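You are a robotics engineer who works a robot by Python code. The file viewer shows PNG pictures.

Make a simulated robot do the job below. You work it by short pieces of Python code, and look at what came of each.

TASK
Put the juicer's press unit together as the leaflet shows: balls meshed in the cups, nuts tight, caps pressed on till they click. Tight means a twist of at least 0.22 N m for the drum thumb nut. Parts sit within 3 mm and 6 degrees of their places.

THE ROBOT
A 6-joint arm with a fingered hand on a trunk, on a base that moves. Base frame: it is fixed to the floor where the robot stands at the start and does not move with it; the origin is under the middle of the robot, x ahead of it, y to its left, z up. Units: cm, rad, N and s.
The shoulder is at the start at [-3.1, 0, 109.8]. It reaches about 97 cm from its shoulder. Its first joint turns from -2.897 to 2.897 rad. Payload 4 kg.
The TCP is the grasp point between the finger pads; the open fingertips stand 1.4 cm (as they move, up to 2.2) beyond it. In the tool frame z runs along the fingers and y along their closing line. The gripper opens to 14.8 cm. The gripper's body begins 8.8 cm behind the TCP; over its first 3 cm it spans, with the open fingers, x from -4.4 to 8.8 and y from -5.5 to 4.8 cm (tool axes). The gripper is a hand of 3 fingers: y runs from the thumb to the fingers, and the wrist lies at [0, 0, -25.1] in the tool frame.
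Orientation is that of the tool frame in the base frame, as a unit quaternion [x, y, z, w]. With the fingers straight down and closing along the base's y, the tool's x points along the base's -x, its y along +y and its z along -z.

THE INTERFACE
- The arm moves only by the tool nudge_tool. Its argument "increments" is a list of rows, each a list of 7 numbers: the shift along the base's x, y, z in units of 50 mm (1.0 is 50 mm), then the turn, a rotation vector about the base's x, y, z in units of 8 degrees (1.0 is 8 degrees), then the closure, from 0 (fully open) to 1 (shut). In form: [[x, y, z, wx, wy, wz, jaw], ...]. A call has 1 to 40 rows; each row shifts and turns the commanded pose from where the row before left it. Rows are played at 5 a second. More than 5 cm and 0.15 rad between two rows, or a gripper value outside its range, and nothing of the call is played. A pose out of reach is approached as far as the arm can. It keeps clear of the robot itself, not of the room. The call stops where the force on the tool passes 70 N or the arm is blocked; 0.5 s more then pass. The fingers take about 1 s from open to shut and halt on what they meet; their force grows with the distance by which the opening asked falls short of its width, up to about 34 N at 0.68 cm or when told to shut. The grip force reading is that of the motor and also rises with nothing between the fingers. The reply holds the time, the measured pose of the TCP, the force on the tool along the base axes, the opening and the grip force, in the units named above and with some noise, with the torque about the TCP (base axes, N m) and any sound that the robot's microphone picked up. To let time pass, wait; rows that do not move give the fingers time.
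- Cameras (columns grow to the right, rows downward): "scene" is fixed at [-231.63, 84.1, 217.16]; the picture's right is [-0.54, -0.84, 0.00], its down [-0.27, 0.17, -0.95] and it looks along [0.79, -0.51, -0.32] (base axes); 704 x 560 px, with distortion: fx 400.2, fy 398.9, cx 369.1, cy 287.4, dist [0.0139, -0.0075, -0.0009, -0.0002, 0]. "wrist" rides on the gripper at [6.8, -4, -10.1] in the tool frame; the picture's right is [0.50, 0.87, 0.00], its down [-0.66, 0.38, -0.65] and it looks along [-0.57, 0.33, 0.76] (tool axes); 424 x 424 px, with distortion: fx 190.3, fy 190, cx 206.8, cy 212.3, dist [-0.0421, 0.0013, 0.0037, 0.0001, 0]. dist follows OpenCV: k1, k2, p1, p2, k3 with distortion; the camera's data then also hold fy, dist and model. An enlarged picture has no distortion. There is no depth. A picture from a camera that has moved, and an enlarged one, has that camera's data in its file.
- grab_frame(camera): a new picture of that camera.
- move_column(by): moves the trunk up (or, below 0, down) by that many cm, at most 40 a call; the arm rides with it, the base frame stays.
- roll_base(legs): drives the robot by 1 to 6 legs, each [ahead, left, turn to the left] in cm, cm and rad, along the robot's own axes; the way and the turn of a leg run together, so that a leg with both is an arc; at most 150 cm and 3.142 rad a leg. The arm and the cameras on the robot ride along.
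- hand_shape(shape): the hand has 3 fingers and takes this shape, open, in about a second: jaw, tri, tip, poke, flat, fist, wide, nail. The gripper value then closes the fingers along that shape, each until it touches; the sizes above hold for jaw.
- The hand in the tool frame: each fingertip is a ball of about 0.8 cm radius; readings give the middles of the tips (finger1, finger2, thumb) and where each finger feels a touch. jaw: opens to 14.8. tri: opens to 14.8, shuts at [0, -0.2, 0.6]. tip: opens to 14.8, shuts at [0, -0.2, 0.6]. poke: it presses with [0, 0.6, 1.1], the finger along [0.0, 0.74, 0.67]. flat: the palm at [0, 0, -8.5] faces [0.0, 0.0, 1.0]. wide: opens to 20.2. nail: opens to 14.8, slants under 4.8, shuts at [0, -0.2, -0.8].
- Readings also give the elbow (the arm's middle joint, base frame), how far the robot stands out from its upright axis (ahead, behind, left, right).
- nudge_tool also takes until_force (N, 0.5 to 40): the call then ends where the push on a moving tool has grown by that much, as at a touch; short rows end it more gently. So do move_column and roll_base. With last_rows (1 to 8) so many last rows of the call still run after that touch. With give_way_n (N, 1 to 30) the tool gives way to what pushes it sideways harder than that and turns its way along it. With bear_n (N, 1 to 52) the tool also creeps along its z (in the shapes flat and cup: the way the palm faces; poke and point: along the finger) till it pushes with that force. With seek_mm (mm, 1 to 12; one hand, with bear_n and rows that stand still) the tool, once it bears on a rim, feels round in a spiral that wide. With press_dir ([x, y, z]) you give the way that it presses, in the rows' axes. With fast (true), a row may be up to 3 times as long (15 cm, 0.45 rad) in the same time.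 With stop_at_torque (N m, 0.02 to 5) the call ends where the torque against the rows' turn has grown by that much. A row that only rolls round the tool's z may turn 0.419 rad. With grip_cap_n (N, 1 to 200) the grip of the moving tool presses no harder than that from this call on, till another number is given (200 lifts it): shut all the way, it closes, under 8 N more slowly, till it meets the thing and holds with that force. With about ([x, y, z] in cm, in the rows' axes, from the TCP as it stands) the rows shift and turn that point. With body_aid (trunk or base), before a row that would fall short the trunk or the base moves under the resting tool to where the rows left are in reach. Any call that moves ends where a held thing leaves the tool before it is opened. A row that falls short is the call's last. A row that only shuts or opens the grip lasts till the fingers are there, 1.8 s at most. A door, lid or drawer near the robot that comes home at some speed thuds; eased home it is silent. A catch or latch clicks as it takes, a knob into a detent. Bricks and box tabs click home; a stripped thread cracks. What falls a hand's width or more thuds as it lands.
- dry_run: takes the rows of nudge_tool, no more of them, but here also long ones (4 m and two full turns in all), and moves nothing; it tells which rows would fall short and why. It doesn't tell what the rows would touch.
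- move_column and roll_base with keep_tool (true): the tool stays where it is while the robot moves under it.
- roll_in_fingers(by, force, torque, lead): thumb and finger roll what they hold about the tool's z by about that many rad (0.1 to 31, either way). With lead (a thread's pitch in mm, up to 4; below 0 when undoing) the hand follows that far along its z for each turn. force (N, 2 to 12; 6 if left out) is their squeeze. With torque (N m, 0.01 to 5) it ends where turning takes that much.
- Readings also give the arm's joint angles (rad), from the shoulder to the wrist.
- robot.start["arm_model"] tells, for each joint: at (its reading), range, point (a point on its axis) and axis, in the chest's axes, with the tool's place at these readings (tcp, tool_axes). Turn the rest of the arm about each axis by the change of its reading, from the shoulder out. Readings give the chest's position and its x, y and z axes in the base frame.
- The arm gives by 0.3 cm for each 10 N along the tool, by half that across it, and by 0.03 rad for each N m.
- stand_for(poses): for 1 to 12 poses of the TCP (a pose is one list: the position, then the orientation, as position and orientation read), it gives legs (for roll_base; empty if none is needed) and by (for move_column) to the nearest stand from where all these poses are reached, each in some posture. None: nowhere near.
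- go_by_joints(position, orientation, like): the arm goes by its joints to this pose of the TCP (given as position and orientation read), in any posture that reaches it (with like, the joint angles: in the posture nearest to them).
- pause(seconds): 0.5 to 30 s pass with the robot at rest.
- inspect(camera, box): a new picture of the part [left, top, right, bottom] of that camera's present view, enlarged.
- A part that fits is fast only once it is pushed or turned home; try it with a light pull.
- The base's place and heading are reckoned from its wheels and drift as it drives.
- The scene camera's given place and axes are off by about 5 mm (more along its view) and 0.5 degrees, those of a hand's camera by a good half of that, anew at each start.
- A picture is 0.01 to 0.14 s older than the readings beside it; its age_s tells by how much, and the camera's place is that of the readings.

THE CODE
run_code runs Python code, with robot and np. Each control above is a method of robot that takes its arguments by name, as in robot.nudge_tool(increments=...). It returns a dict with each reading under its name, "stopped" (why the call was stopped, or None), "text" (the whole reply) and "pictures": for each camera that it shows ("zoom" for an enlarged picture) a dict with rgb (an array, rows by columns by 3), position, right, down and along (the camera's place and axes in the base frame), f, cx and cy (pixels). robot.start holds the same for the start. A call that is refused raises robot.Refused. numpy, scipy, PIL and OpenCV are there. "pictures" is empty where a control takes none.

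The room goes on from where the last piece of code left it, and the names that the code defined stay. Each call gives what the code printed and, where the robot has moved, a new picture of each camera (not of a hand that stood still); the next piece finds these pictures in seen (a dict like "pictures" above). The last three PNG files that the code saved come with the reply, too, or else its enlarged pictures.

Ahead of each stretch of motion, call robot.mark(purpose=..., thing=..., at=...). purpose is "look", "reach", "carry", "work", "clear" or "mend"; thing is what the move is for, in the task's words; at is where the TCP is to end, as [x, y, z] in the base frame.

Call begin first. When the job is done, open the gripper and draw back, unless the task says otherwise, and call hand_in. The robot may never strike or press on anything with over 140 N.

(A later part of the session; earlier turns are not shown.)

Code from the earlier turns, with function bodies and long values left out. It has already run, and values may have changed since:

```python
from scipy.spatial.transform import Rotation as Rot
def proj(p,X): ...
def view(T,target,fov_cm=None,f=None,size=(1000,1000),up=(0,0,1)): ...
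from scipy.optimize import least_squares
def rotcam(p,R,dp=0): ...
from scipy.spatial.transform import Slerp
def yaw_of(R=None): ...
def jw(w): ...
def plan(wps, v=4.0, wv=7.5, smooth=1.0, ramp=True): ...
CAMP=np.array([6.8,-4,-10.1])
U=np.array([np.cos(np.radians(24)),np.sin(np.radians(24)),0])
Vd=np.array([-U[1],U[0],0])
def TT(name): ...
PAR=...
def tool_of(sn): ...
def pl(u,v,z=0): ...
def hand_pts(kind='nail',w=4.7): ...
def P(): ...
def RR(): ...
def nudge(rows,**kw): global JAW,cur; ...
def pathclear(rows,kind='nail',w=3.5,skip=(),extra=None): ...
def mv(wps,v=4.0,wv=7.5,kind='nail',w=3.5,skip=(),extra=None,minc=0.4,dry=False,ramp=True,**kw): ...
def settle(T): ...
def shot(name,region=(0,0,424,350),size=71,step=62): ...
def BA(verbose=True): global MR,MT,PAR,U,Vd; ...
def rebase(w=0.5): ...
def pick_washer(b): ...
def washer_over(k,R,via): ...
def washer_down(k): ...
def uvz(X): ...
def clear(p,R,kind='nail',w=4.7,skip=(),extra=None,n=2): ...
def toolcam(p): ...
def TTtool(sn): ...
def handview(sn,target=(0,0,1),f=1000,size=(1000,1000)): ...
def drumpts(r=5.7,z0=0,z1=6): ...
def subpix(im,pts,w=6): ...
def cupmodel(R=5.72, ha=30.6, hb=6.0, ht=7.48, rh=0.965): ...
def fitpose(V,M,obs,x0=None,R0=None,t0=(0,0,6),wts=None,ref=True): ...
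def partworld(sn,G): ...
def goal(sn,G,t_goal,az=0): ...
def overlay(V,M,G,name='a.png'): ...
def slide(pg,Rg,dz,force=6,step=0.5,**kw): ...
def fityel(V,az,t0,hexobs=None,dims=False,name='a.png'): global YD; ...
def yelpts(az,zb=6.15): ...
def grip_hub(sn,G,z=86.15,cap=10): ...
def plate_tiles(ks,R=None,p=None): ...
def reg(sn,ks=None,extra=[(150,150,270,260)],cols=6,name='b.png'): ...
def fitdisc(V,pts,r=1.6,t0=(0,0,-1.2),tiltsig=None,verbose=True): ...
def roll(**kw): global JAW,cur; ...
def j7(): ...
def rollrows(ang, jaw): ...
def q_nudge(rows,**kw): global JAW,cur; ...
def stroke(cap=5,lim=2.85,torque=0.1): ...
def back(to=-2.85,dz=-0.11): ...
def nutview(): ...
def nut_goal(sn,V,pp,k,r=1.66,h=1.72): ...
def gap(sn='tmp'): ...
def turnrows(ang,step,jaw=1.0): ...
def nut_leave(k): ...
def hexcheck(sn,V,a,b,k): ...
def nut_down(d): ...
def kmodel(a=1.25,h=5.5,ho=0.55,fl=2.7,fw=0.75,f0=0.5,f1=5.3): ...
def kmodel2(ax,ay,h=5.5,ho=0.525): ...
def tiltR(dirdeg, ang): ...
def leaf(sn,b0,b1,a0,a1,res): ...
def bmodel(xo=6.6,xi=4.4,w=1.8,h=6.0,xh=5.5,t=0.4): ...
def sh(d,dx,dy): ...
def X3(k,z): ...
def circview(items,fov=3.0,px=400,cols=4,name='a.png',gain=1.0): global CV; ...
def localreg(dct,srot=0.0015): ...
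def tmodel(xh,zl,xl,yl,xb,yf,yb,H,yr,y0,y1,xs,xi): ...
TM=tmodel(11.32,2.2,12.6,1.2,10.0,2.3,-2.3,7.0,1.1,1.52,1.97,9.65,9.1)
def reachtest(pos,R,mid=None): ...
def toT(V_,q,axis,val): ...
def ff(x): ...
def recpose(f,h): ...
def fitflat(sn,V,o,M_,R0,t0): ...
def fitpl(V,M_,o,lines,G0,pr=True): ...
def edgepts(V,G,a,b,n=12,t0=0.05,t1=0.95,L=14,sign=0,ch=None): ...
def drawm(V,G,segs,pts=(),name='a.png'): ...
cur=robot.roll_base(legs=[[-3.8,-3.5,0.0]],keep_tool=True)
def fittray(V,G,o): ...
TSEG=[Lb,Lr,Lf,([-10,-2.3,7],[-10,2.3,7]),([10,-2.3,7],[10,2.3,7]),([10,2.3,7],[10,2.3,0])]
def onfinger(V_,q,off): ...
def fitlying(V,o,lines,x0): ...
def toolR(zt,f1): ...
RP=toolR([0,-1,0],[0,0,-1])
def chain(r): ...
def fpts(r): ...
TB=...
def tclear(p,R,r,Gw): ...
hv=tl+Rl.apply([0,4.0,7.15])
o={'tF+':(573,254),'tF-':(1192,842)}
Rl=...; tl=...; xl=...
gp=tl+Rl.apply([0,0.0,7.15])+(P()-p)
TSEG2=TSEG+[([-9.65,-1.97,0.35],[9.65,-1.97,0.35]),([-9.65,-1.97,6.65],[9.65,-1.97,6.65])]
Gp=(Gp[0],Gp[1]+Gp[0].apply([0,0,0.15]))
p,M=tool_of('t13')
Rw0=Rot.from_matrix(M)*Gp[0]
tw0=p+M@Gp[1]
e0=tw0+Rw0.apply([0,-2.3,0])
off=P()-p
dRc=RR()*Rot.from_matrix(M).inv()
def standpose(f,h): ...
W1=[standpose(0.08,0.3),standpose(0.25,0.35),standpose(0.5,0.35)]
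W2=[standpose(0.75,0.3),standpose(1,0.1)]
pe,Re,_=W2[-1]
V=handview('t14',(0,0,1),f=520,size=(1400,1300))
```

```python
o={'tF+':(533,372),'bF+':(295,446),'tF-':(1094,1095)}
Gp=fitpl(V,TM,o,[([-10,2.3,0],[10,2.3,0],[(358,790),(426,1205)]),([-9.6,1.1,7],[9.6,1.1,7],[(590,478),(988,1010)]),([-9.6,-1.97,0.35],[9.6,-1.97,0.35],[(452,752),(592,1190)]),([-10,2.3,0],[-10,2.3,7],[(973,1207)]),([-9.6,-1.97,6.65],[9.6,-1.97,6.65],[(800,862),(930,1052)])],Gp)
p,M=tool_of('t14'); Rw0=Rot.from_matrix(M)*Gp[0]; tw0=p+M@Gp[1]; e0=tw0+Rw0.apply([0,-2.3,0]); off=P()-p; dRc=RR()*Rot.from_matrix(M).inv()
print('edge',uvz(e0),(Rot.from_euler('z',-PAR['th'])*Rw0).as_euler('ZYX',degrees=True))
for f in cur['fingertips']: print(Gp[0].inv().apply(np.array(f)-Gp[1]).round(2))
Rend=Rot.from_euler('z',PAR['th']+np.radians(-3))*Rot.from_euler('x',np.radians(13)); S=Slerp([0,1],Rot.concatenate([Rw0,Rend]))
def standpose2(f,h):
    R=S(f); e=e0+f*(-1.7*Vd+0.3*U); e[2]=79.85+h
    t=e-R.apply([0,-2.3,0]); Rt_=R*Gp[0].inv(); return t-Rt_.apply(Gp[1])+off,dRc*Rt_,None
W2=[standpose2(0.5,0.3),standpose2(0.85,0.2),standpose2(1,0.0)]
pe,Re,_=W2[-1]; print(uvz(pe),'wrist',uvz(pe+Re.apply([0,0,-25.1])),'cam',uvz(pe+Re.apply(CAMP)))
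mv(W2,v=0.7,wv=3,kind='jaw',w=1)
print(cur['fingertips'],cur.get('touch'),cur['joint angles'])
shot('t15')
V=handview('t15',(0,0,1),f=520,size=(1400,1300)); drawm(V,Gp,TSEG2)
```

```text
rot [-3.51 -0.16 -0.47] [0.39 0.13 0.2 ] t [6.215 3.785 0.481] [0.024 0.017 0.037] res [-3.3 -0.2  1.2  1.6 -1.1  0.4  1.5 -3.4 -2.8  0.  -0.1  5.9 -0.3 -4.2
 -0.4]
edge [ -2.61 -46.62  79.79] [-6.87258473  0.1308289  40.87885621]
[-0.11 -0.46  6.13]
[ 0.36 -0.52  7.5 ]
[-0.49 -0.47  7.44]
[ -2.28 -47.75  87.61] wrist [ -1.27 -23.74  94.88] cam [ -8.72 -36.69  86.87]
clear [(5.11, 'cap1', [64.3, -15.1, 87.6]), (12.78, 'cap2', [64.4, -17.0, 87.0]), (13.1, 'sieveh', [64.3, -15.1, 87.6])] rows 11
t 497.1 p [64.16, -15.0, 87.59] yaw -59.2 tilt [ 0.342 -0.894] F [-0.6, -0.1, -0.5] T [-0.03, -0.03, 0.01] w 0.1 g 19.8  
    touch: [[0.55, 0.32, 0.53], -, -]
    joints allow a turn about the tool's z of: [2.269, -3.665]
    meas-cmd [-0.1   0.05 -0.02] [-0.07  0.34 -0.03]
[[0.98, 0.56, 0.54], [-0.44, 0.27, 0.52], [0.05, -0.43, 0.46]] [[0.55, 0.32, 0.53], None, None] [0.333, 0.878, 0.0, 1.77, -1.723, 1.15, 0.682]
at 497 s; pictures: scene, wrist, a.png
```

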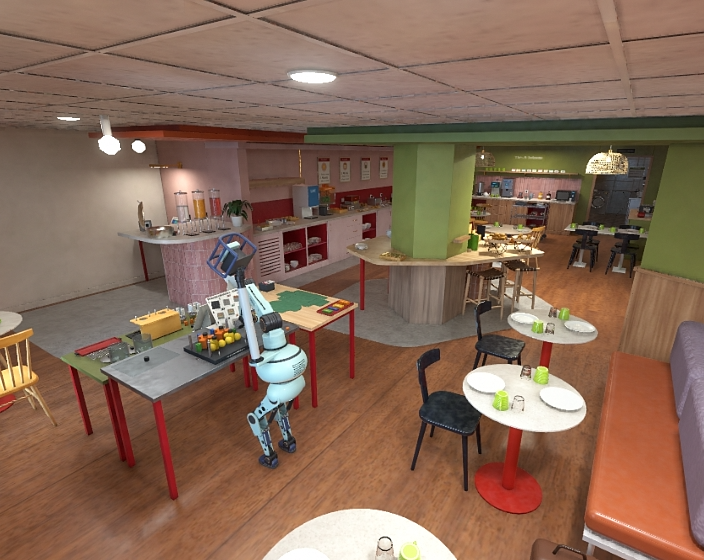

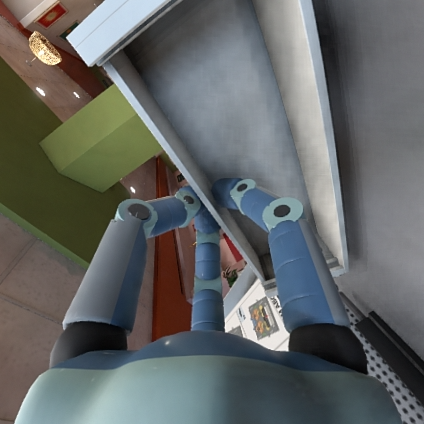

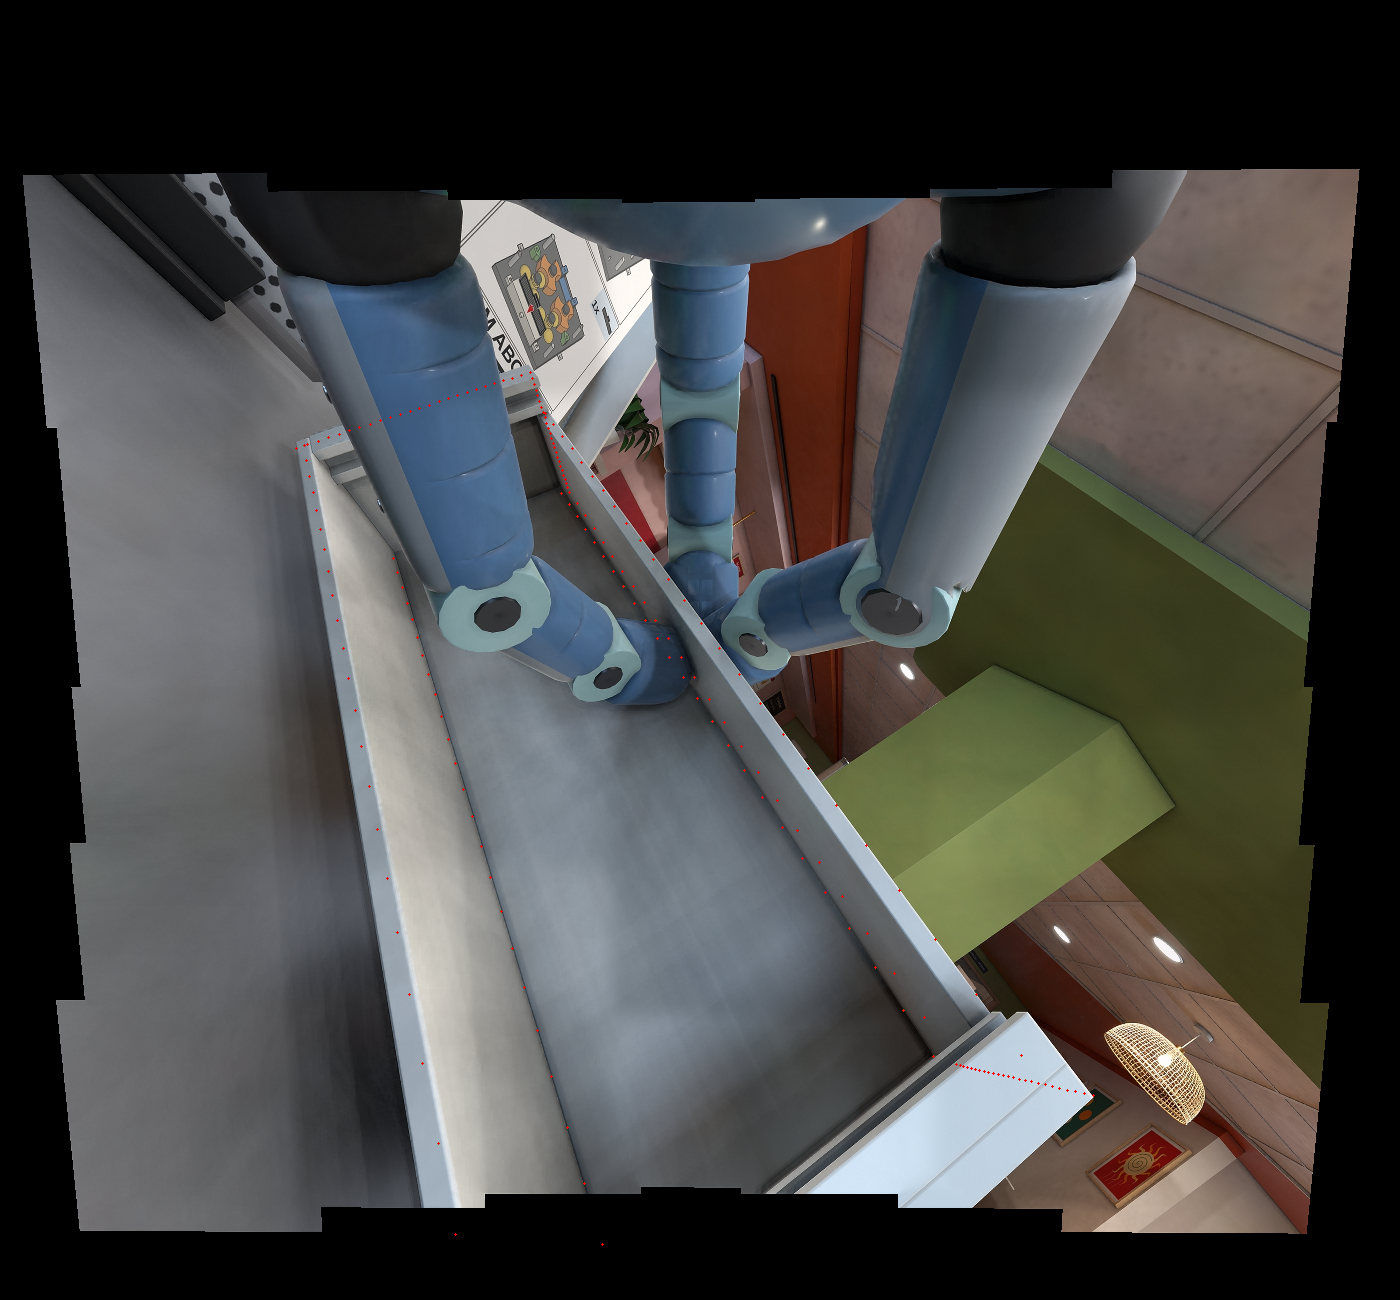

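```python
p,M=tool_of('t15'); Rw0=Rot.from_matrix(M)*Gp[0]; tw0=p+M@Gp[1]; e0=tw0+Rw0.apply([0,-2.3,0]); print(uvz(e0),(Rot.from_euler('z',-PAR['th'])*Rw0).as_euler('ZYX',degrees=True))
Ru=Rot.from_euler('z',Rw0.as_euler('ZYX')[0]); tu=np.array([e0[0],e0[1],79.85])+Ru.apply([0,2.3,0]); ey=Ru.apply([0,1,0])
off=P()-p
for dy,r in((0.6,2),(1.2,3),(1.7,4.3)): print(tclear(p+dy*ey,Rot.from_matrix(M),r,(Ru,tu)))
pc=P().copy()
rows=plan([(pc+0.3*ey,None,jw(1.5)),(pc+1.0*ey,None,jw(4)),(pc+1.7*ey,None,jw(7))],v=0.25,ramp=False)
nudge(rows,until_force=6)
shot('t16')
p,M=tool_of('t16'); Gp=(Rot.from_matrix(M).inv()*Ru,M.T@(tu-p))
V=handview('t16',(0,0,1),f=520,size=(1400,1300)); drawm(V,Gp,TSEG2); print(cur['fingertips'],cur.get('touch'))
```

```text
[ -2.32 -48.22  79.85] [-3.0601286   0.36240585 13.24931939]
{'roof': 0.29, 'back': 0.1, 'floor': 2.89, 'spout': 0.51, 'e+': 5.27, 'e-': 5.27, 'table': 2.9}
{'roof': 1.07, 'back': 0.99, 'floor': 2.31, 'spout': 1.32, 'e+': 5.08, 'e-': 5.09, 'table': 2.4}
{'roof': 1.68, 'back': 1.82, 'floor': 1.46, 'spout': 2.23, 'e+': 4.71, 'e-': 4.76, 'table': 1.71}
t 499.0 p [63.74, -13.43, 87.45] yaw -59.3 tilt [ 0.34  -0.894] F [-1.5, -0.8, 0.0] T [-0.02, 0.0, -0.01] w 6.88 g 0.1  
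    joints allow a turn about the tool's z of: [2.269, -3.665]
    meas-cmd [ 0.07  0.03 -0.16] [-0.02  0.28 -0.12]
[[3.65, 2.08, 0.63], [-3.7, 2.15, 0.61], [0.03, -4.13, 0.59]] None
at 499 s; pictures: scene, wrist, a.png
```

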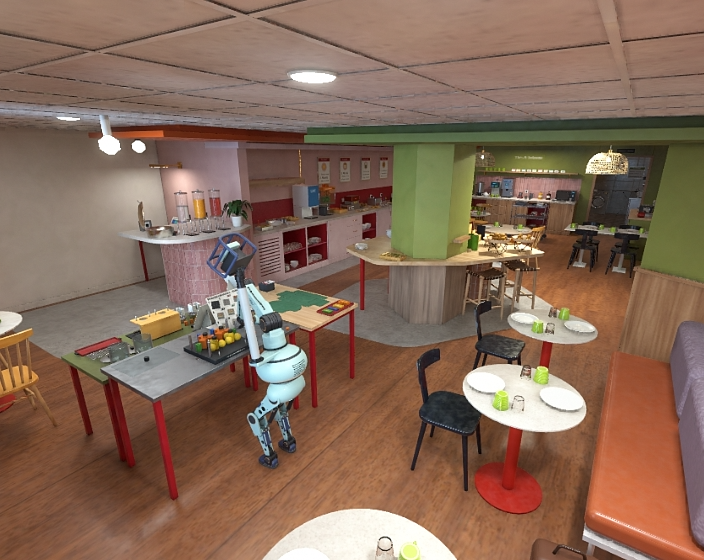

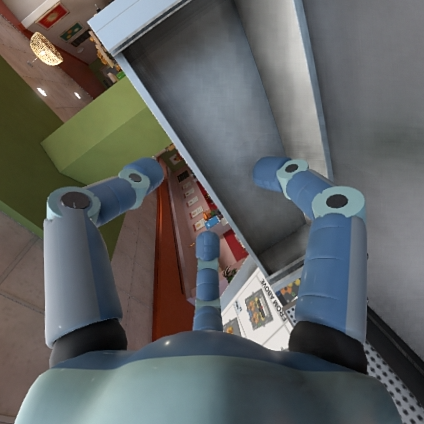

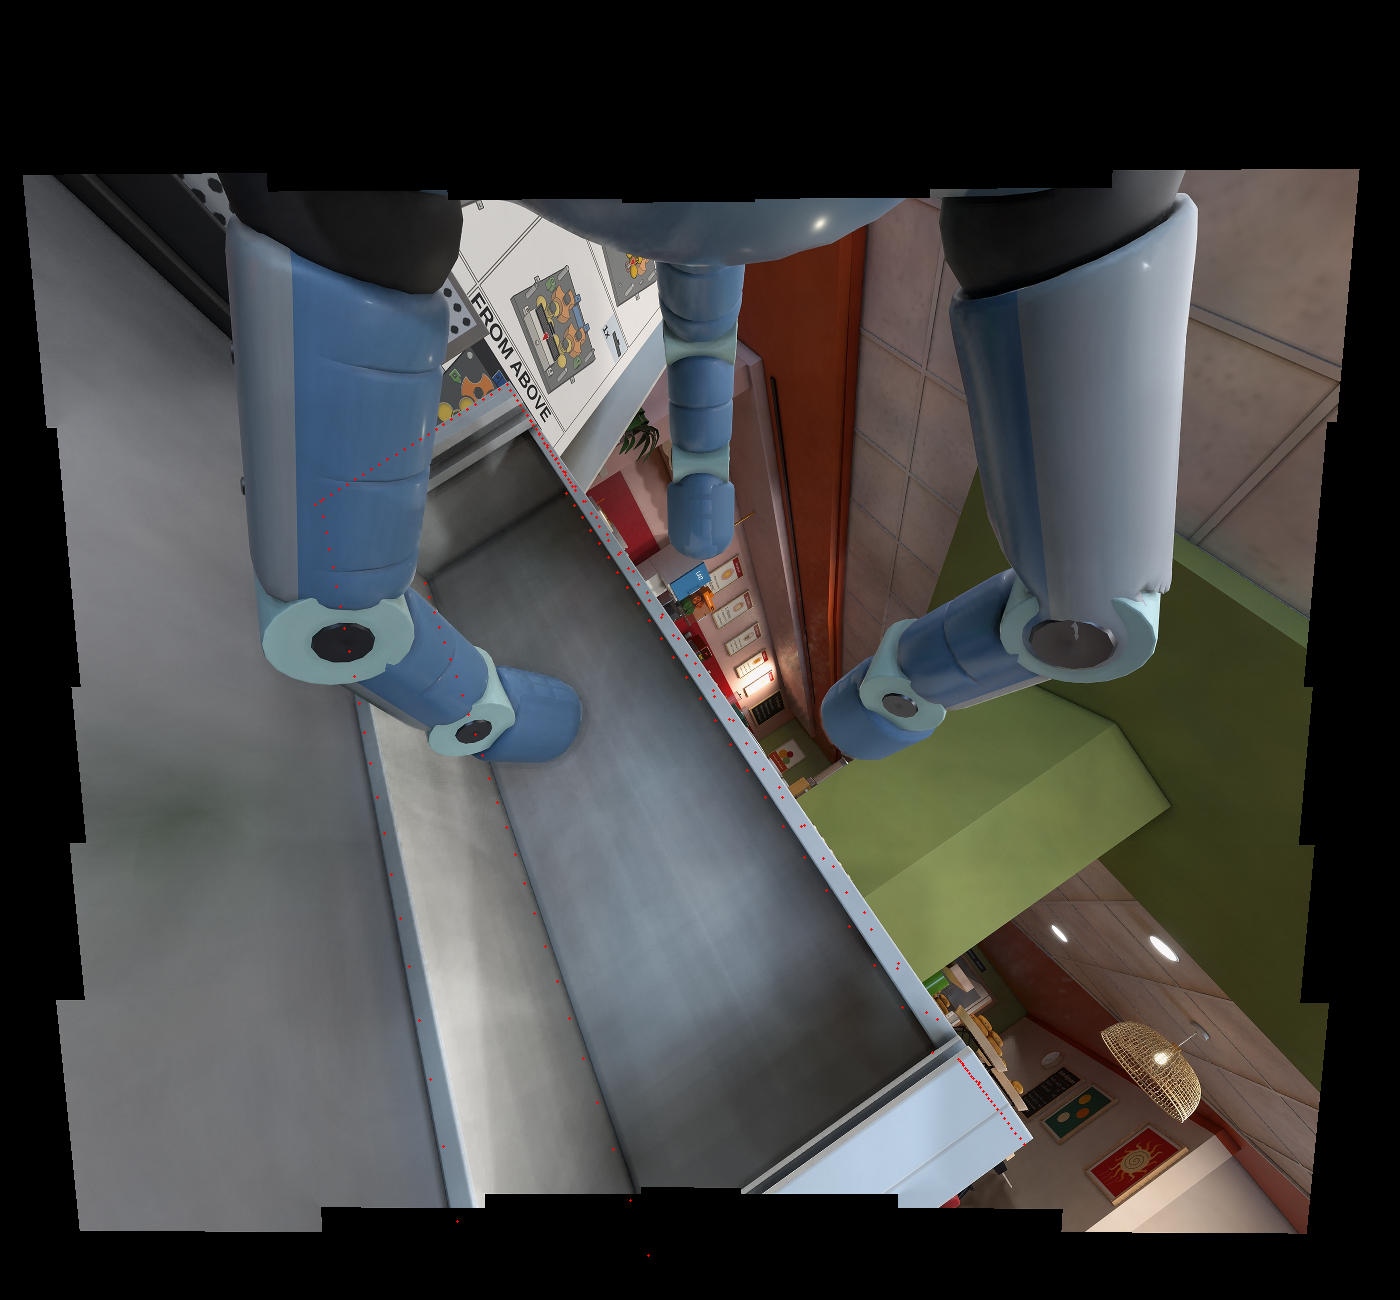

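```python
o={'tF+':(508,381),'tF-':(1033,1138)}
p,M=tool_of('t16'); W=dict(rotcam(V,M),position=p+M@V['position'])
def fitup(W,o,lines,R0,t0):
    def f(x):
        R=Rot.from_euler('z',x[3]); t=x[:3]; e=[]
        for k,q in o.items(): e+=list(proj(W,R.apply(TM[k])+t)-q)
        for a,b,qs in lines:
            A=proj(W,R.apply(a)+t);B=proj(W,R.apply(b)+t); n=np.array([-(B-A)[1],(B-A)[0]]); n/=np.linalg.norm(n); e+=[(np.array(q)-A)@n for q in qs]
        return np.array(e)
    s=least_squares(f,[*t0,R0.as_rotvec()[2]]); print(uvz(s.x[:3]).round(2),np.degrees(s.x[3]-PAR['th']).round(2),s.fun.round(1)); return Rot.from_euler('z',s.x[3]),s.x[:3]
Ru,tu=fitup(W,o,[([-10,2.3,0],[10,2.3,0],[(356,700),(448,1207)]),([-9.6,1.1,7],[9.6,1.1,7],[(584,492),(957,1035)]),([-9.6,-1.97,0.35],[9.6,-1.97,0.35],[(491,770),(636,1192)])],Ru,tu)
TB['spout']=([-.6,-3.55,3.85],[.6,-2.3,5.15])
def chain(r): 
    rs=[0.5,1.3,3.1,4.2,5.0,8.2]; return [(4,-8.7,1.1),(np.interp(r,rs,[4.15,4.6,5.65,6.15,6.5,7.0]),np.interp(r,rs,[-3.85,-4.0,-4.35,-4.57,-4.76,-4.9]),1.05),(np.interp(r,rs,[2.25,3.0,4.65,5.5,6.2,7.9]),np.interp(r,rs,[-0.8,-0.87,-1.06,-1.2,-1.29,-1.6]),0.86),(r,0.55,0.8)]
def Rel(el): # tool elevation in the tray frame, finger 1 on the open side
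    a=np.radians(el); return Ru*toolR([0,-np.cos(a),-np.sin(a)],[0,np.sin(a),-np.cos(a)])
def byball(el,y,z,r=4.25): R=Rel(el); return tu+Ru.apply([0,y,z])-R.apply([r*0.866,r*0.5,0.58]),R
print('ball now',Ru.inv().apply(p+M@np.array(cur['fingertips'][0])-tu))
key=[(28,0.3,3.5),(45,0.7,3.5),(62,1.3,3.3),(76,1.9,2.9),(86,2.25,2.52)]
for k in key: print(k,tclear(*byball(*k),4.25,(Ru,tu)))
pf,Rf=byball(*key[-1]); print(Ru.inv().apply(pf-tu))
for r in(2.2,1.3,0.8): print(r,tclear(pf,Rf,r,(Ru,tu)),[Ru.inv().apply(pf+Rf.apply([r*np.cos(a),r*np.sin(a),0.5])-tu).round(2).tolist() for a in np.radians([30,150])])
```

```text
[ -2.19 -45.91  79.97] -2.89 [ 1.3  0.2  0.  -0.2  1.8 -1.4  0.  -0.5  0.2  1.9]
ball now [-0.21238379  0.57806067  3.32829488]
(28, 0.3, 3.5) {'roof': 1.37, 'back': 1.37, 'floor': 1.99, 'spout': 1.85, 'e+': 4.71, 'e-': 4.71, 'table': 2.41}
(45, 0.7, 3.5) {'roof': 1.01, 'back': 1.01, 'floor': 2.37, 'spout': 2.24, 'e+': 4.28, 'e-': 4.28, 'table': 2.79}
(62, 1.3, 3.3) {'roof': 1.07, 'back': 1.07, 'floor': 2.18, 'spout': 2.58, 'e+': 3.9, 'e-': 3.9, 'table': 2.6}
(76, 1.9, 2.9) {'roof': 1.14, 'back': 1.14, 'floor': 1.78, 'spout': 2.37, 'e+': 3.62, 'e-': 3.62, 'table': 2.2}
(86, 2.25, 2.52) {'roof': 1.4, 'back': 1.01, 'floor': 1.4, 'spout': 2.45, 'e+': 3.55, 'e-': 3.55, 'table': 1.82}
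[-5.39830419e-05 -1.94909519e+00  3.39504564e+00]
2.2 {'roof': 0.79, 'back': -0.02, 'floor': 1.54, 'spout': 0.8, 'e+': 4.04, 'e-': 4.04, 'table': 1.97} [[-0.0, 0.21, 2.74], [1.91, -3.08, 2.97]]
1.3 {'roof': 0.38, 'back': -0.46, 'floor': 1.61, 'spout': 0.24, 'e+': 4.36, 'e-': 4.36, 'table': 2.03} [[-0.0, -0.69, 2.81], [1.13, -2.63, 2.94]]
0.8 {'roof': 0.09, 'back': -0.71, 'floor': 1.64, 'spout': -0.05, 'e+': 4.54, 'e-': 4.54, 'table': 2.06} [[-0.0, -1.19, 2.84], [0.69, -2.38, 2.92]]
at 499 s; pictures: none, as the robot has not moved
```

```python
off=P()-p
wps=[(byball(*k)[0]+off,byball(*k)[1],None) for k in key]
robot.mark(purpose='mend',thing='white tray',at=wps[-1][0].tolist())
mv(wps,v=1.2,wv=5,kind='jaw',w=7)
shot('t17')
p,M=tool_of('t17'); Gp=(Rot.from_matrix(M).inv()*Ru,M.T@(tu-p)); print(Ru.inv().apply(p-tu))
V=handview('t17',(0,0,-1),f=420,size=(1400,1300)); drawm(V,Gp,TSEG2); print(cur['fingertips'],cur.get('touch'))
```

```text
clear [(4.93, 'cap1', [63.7, -13.6, 87.6]), (9.85, 'cap2', [64.5, -15.2, 83.5]), (12.1, 'sieveh', [63.7, -13.6, 87.6])] rows 16
t 502.5 p [64.38, -15.06, 83.55] yaw -39.4 tilt [ 0.027 -0.067] F [-1.0, 0.1, -0.5] T [0.01, -0.03, 0.01] w 6.89 g 0.0  
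    joints allow a turn about the tool's z of: [4.189, -1.745]
    meas-cmd [-0.07  0.14  0.08] [-0.1  -0.14  0.13]
[ 0.15474358 -2.11750539  3.31181175]
[[3.65, 2.08, 0.63], [-3.7, 2.15, 0.61], [0.0, -4.27, 0.67]] None
at 502 s; pictures: scene, wrist, a.png
```

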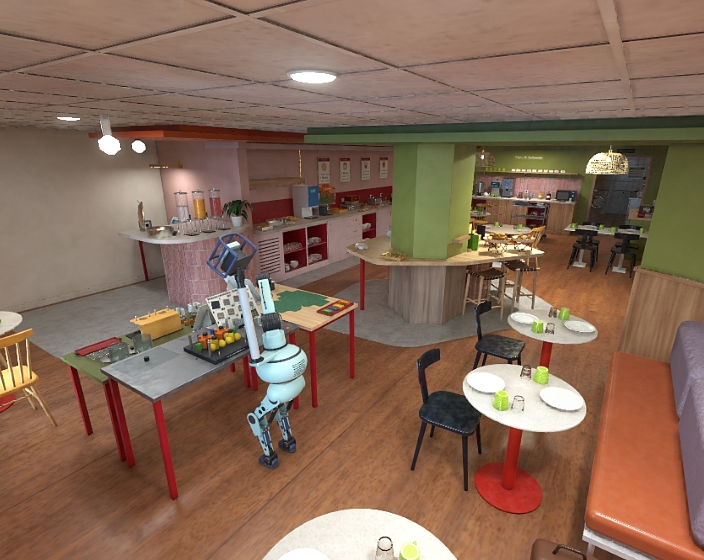

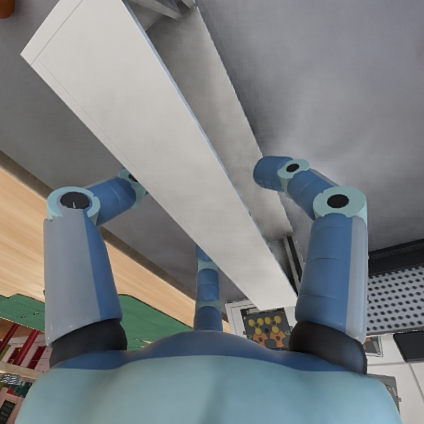

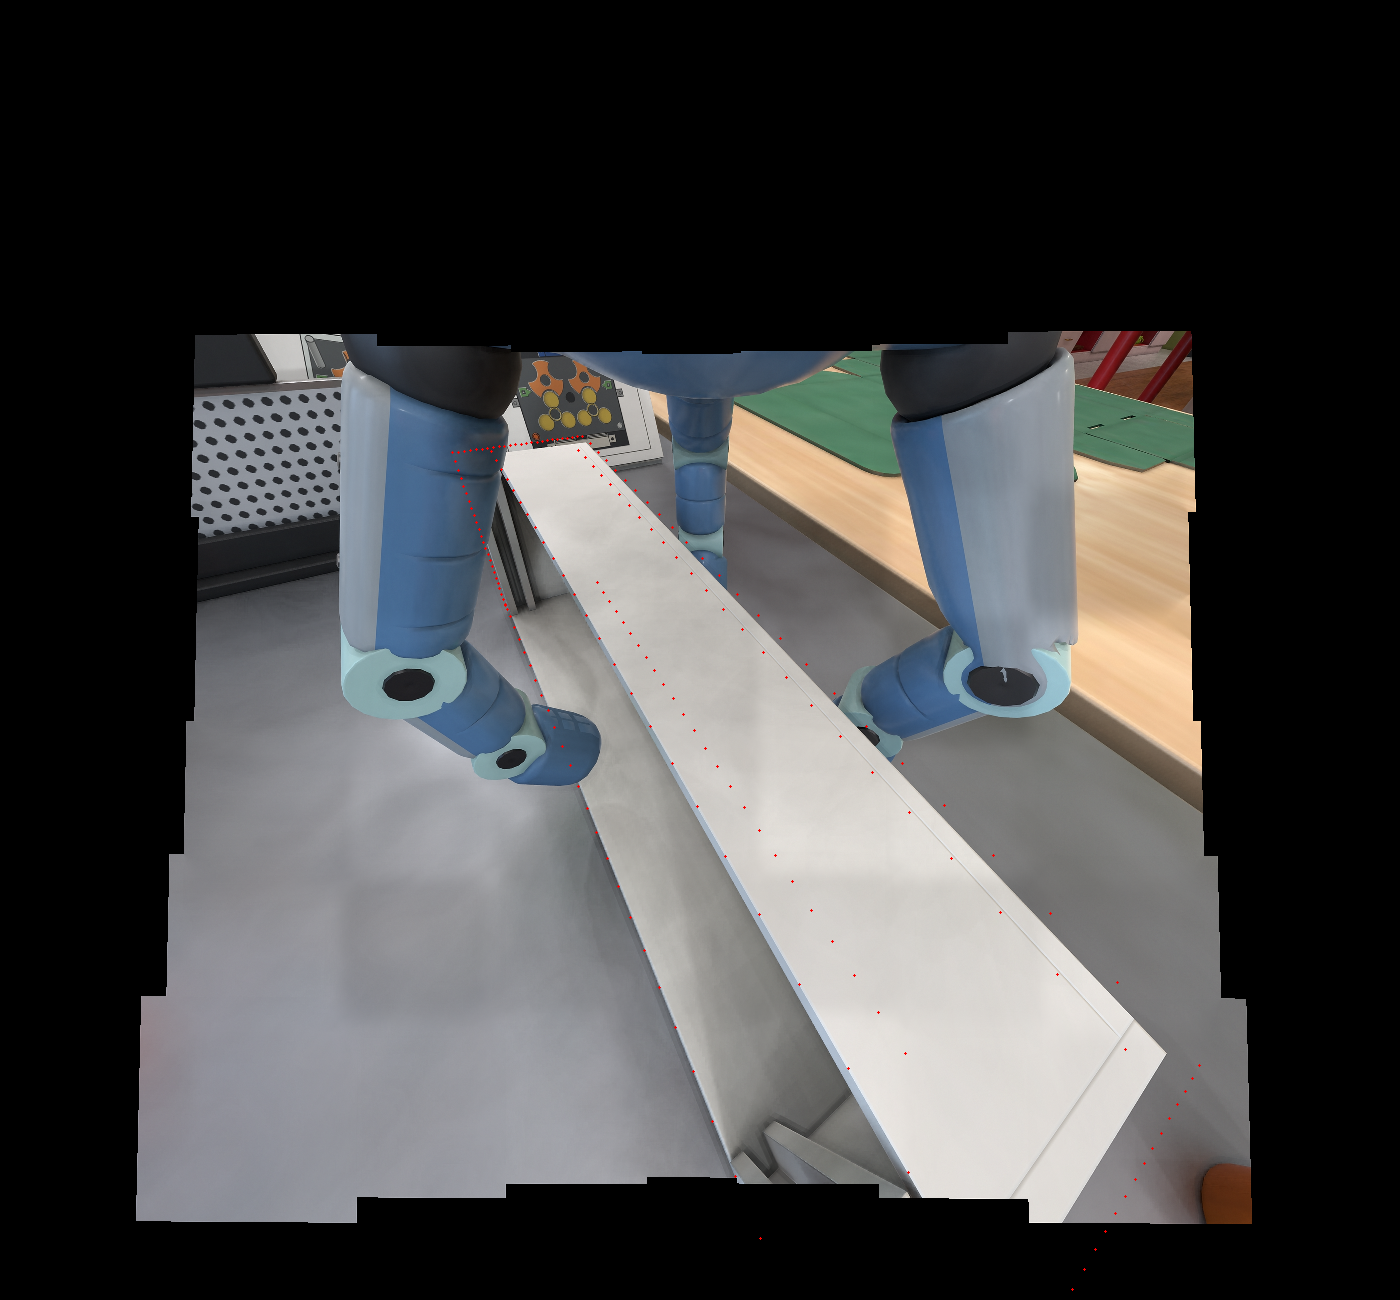

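```python
W=dict(rotcam(V,M),position=p+M@V['position'])
o={'tB+':(586,442),'tB-':(1167,1053)}
Ru,tu=fitup(W,o,[([-10,2.3,0.1],[10,2.3,0.1],[(513,617),(733,1172)]),([-9.6,1.1,7],[9.6,1.1,7],[(503,468),(921,1190)]),([-10,-2.3,7],[-10,2.3,7],[(1062,1221)])],Ru,tu)
print(Ru.inv().apply(p-tu),np.degrees((Rel(86).inv()*Rot.from_matrix(M)).as_rotvec()))
Gp=(Rot.from_matrix(M).inv()*Ru,M.T@(tu-p)); drawm(V,Gp,TSEG2)
```

```text
[ -2.1  -46.02  79.66] -3.13 [ 0.1  0.7  1.4 -1.1 -0.5 -3.1  0.3  2.8 -0.2]
[ 0.0661081  -2.00637049  3.62113367] [-0.09766609 -0.26567511 -0.27399713]
at 502 s; pictures: a.png
```

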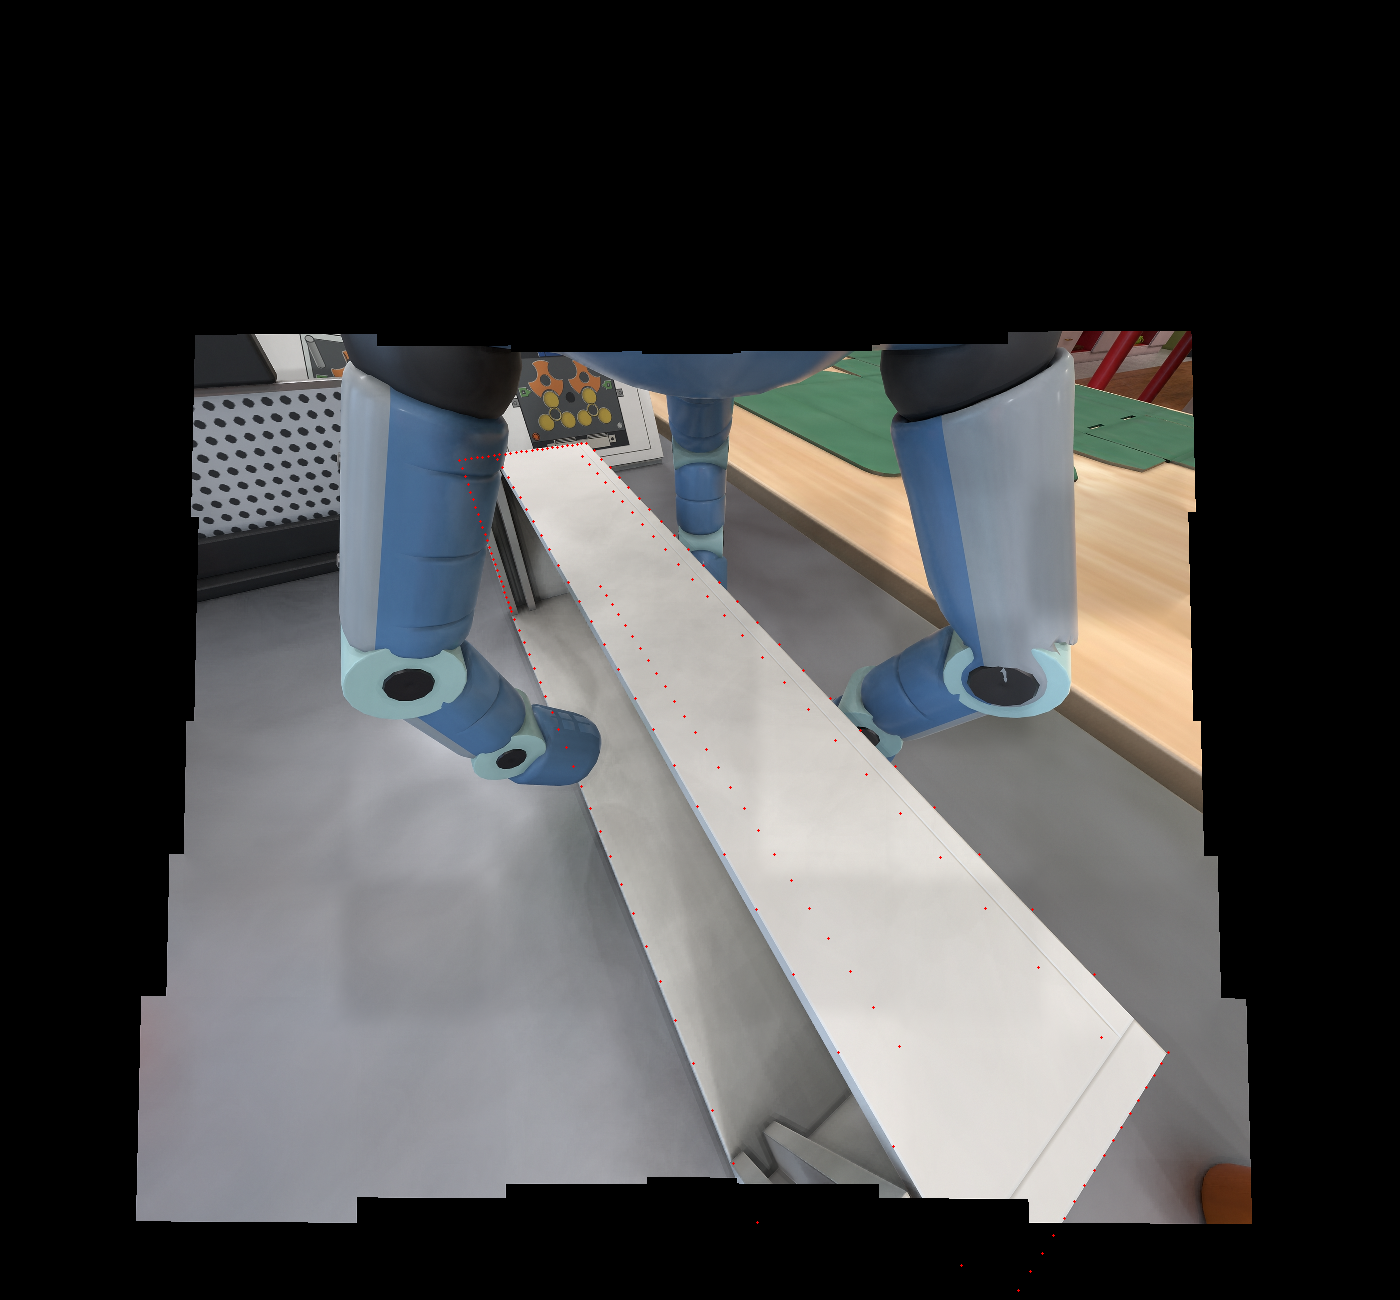

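```python
nudge([[0,0,-0.3/5,0,0,0,jw(5.5)],[0,0,0,0,0,0,jw(4)],[0,0,0,0,0,0,1.0],[0,0,0,0,0,0,1.0]],grip_cap_n=20)
print(cur['fingertips'],cur.get('touch'))
Gp=(Gp[0],Gp[1]-[0,0,0.3])
for f in cur['fingertips']+[x for x in cur.get('touch',[]) if x]: print(Gp[0].inv().apply(np.array(f)-Gp[1]).round(2))
shot('t18')
V=handview('t18',(0,0,-1),f=420,size=(1400,1300)); drawm(V,Gp,TSEG2)
```

```text
t 504.9 p [64.54, -15.01, 83.21] yaw -39.4 tilt [ 0.03  -0.066] F [0.6, 1.0, 0.9] T [0.01, 0.01, 0.0] w 1.04 g 0.0  
    mean force: [0.14, -0.22, 0.12]
    touch: [[0.34, 0.2, 0.8], [-0.56, 0.88, 0.57], -]
    joints allow a turn about the tool's z of: [4.189, -1.745]
    meas-cmd [0.09 0.19 0.04] [-0.03 -0.28  0.14]
[[0.89, 0.5, 0.7], [-1.13, 0.59, 0.69], [0.01, -1.74, 0.64]] [[0.34, 0.2, 0.8], [-0.56, 0.88, 0.57], None]
[ 0.05 -1.06  2.55]
[ 1.15 -2.75  2.69]
[-1.44 -2.94  2.74]
[ 0.07 -1.69  2.5 ]
[ 1.11 -2.11  2.76]
at 505 s; pictures: scene, wrist, a.png
```

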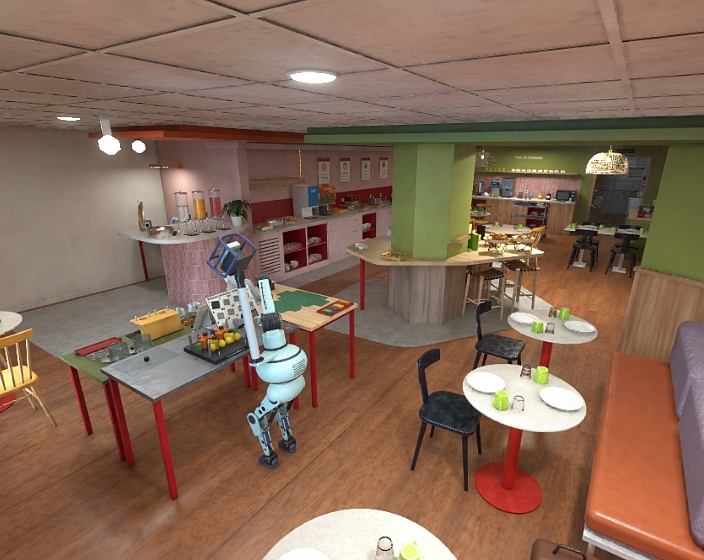

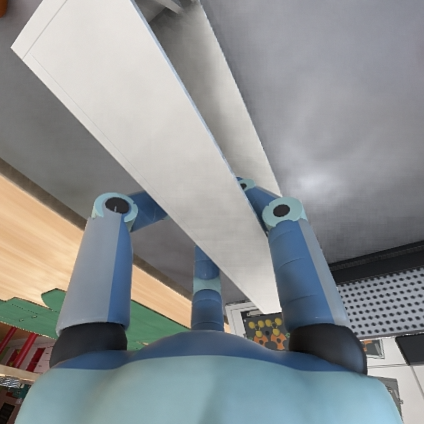

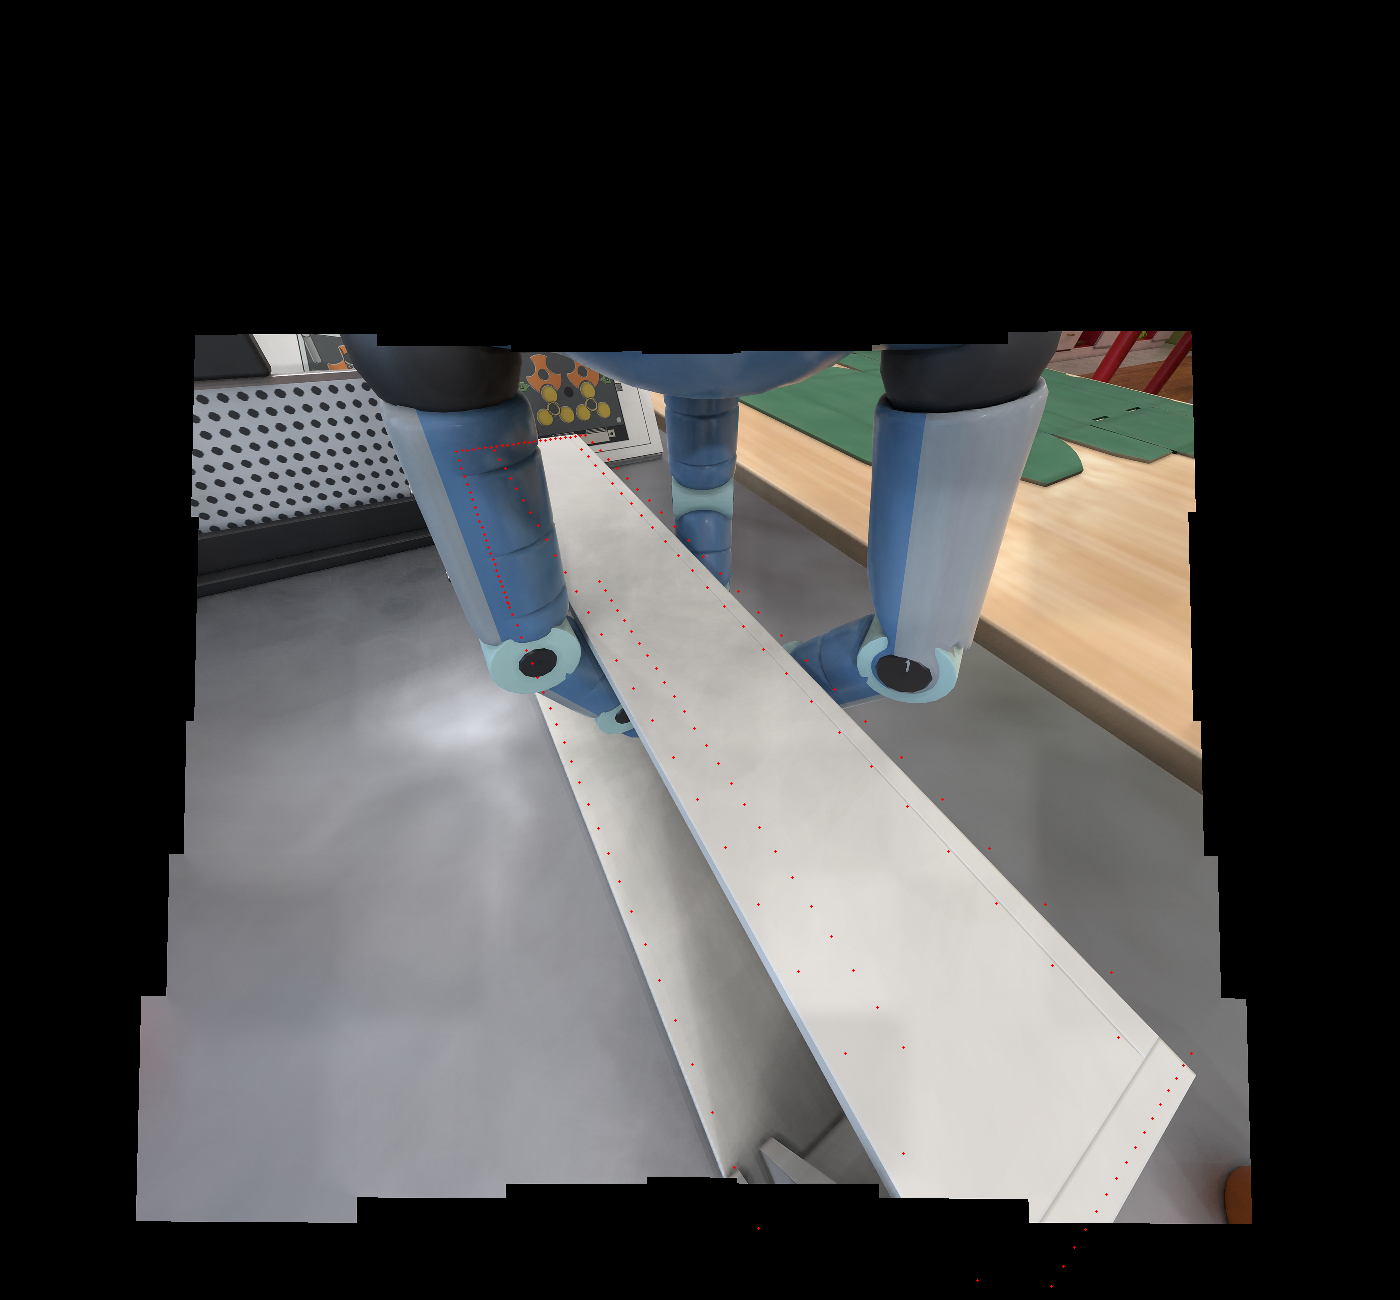

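```python
nudge([[0,0,0,0,0,0,1.0]]*3)
print(cur['fingertips'],cur.get('touch'))
for f in cur['fingertips']+[x for x in cur.get('touch',[]) if x]: print(Gp[0].inv().apply(np.array(f)-Gp[1]).round(2))
shot('t18')
V=handview('t18',(0,0,-1),f=420,size=(1400,1300)); drawm(V,Gp,TSEG2)
```

```text
t 506.1 p [64.52, -15.13, 83.12] yaw -39.5 tilt [ 0.028 -0.07 ] F [0.1, 0.3, 0.2] T [-0.06, 0.04, 0.01] w 0.87 g 20.3  
    mean force: [-0.34, 0.04, -0.13]
    touch: [[0.29, 0.16, 0.57], [-0.18, -0.09, 0.45], [0.19, -0.8, 0.33]]
    joints allow a turn about the tool's z of: [4.189, -1.745]
    meas-cmd [ 0.07  0.07 -0.05] [-0.24 -0.21  0.03]
[[0.65, 0.31, 0.48], [-0.59, -0.09, 0.46], [0.02, -1.13, 0.3]] [[0.29, 0.16, 0.57], [-0.18, -0.09, 0.45], [0.19, -0.8, 0.33]]
[ 0.01 -1.35  2.79]
[ 0.29 -2.62  2.9 ]
[-0.92 -2.6   3.06]
[ 0.06 -1.74  2.73]
[ 0.08 -2.26  2.89]
[-0.72 -2.29  3.01]
at 506 s; pictures: scene, wrist, a.png
```

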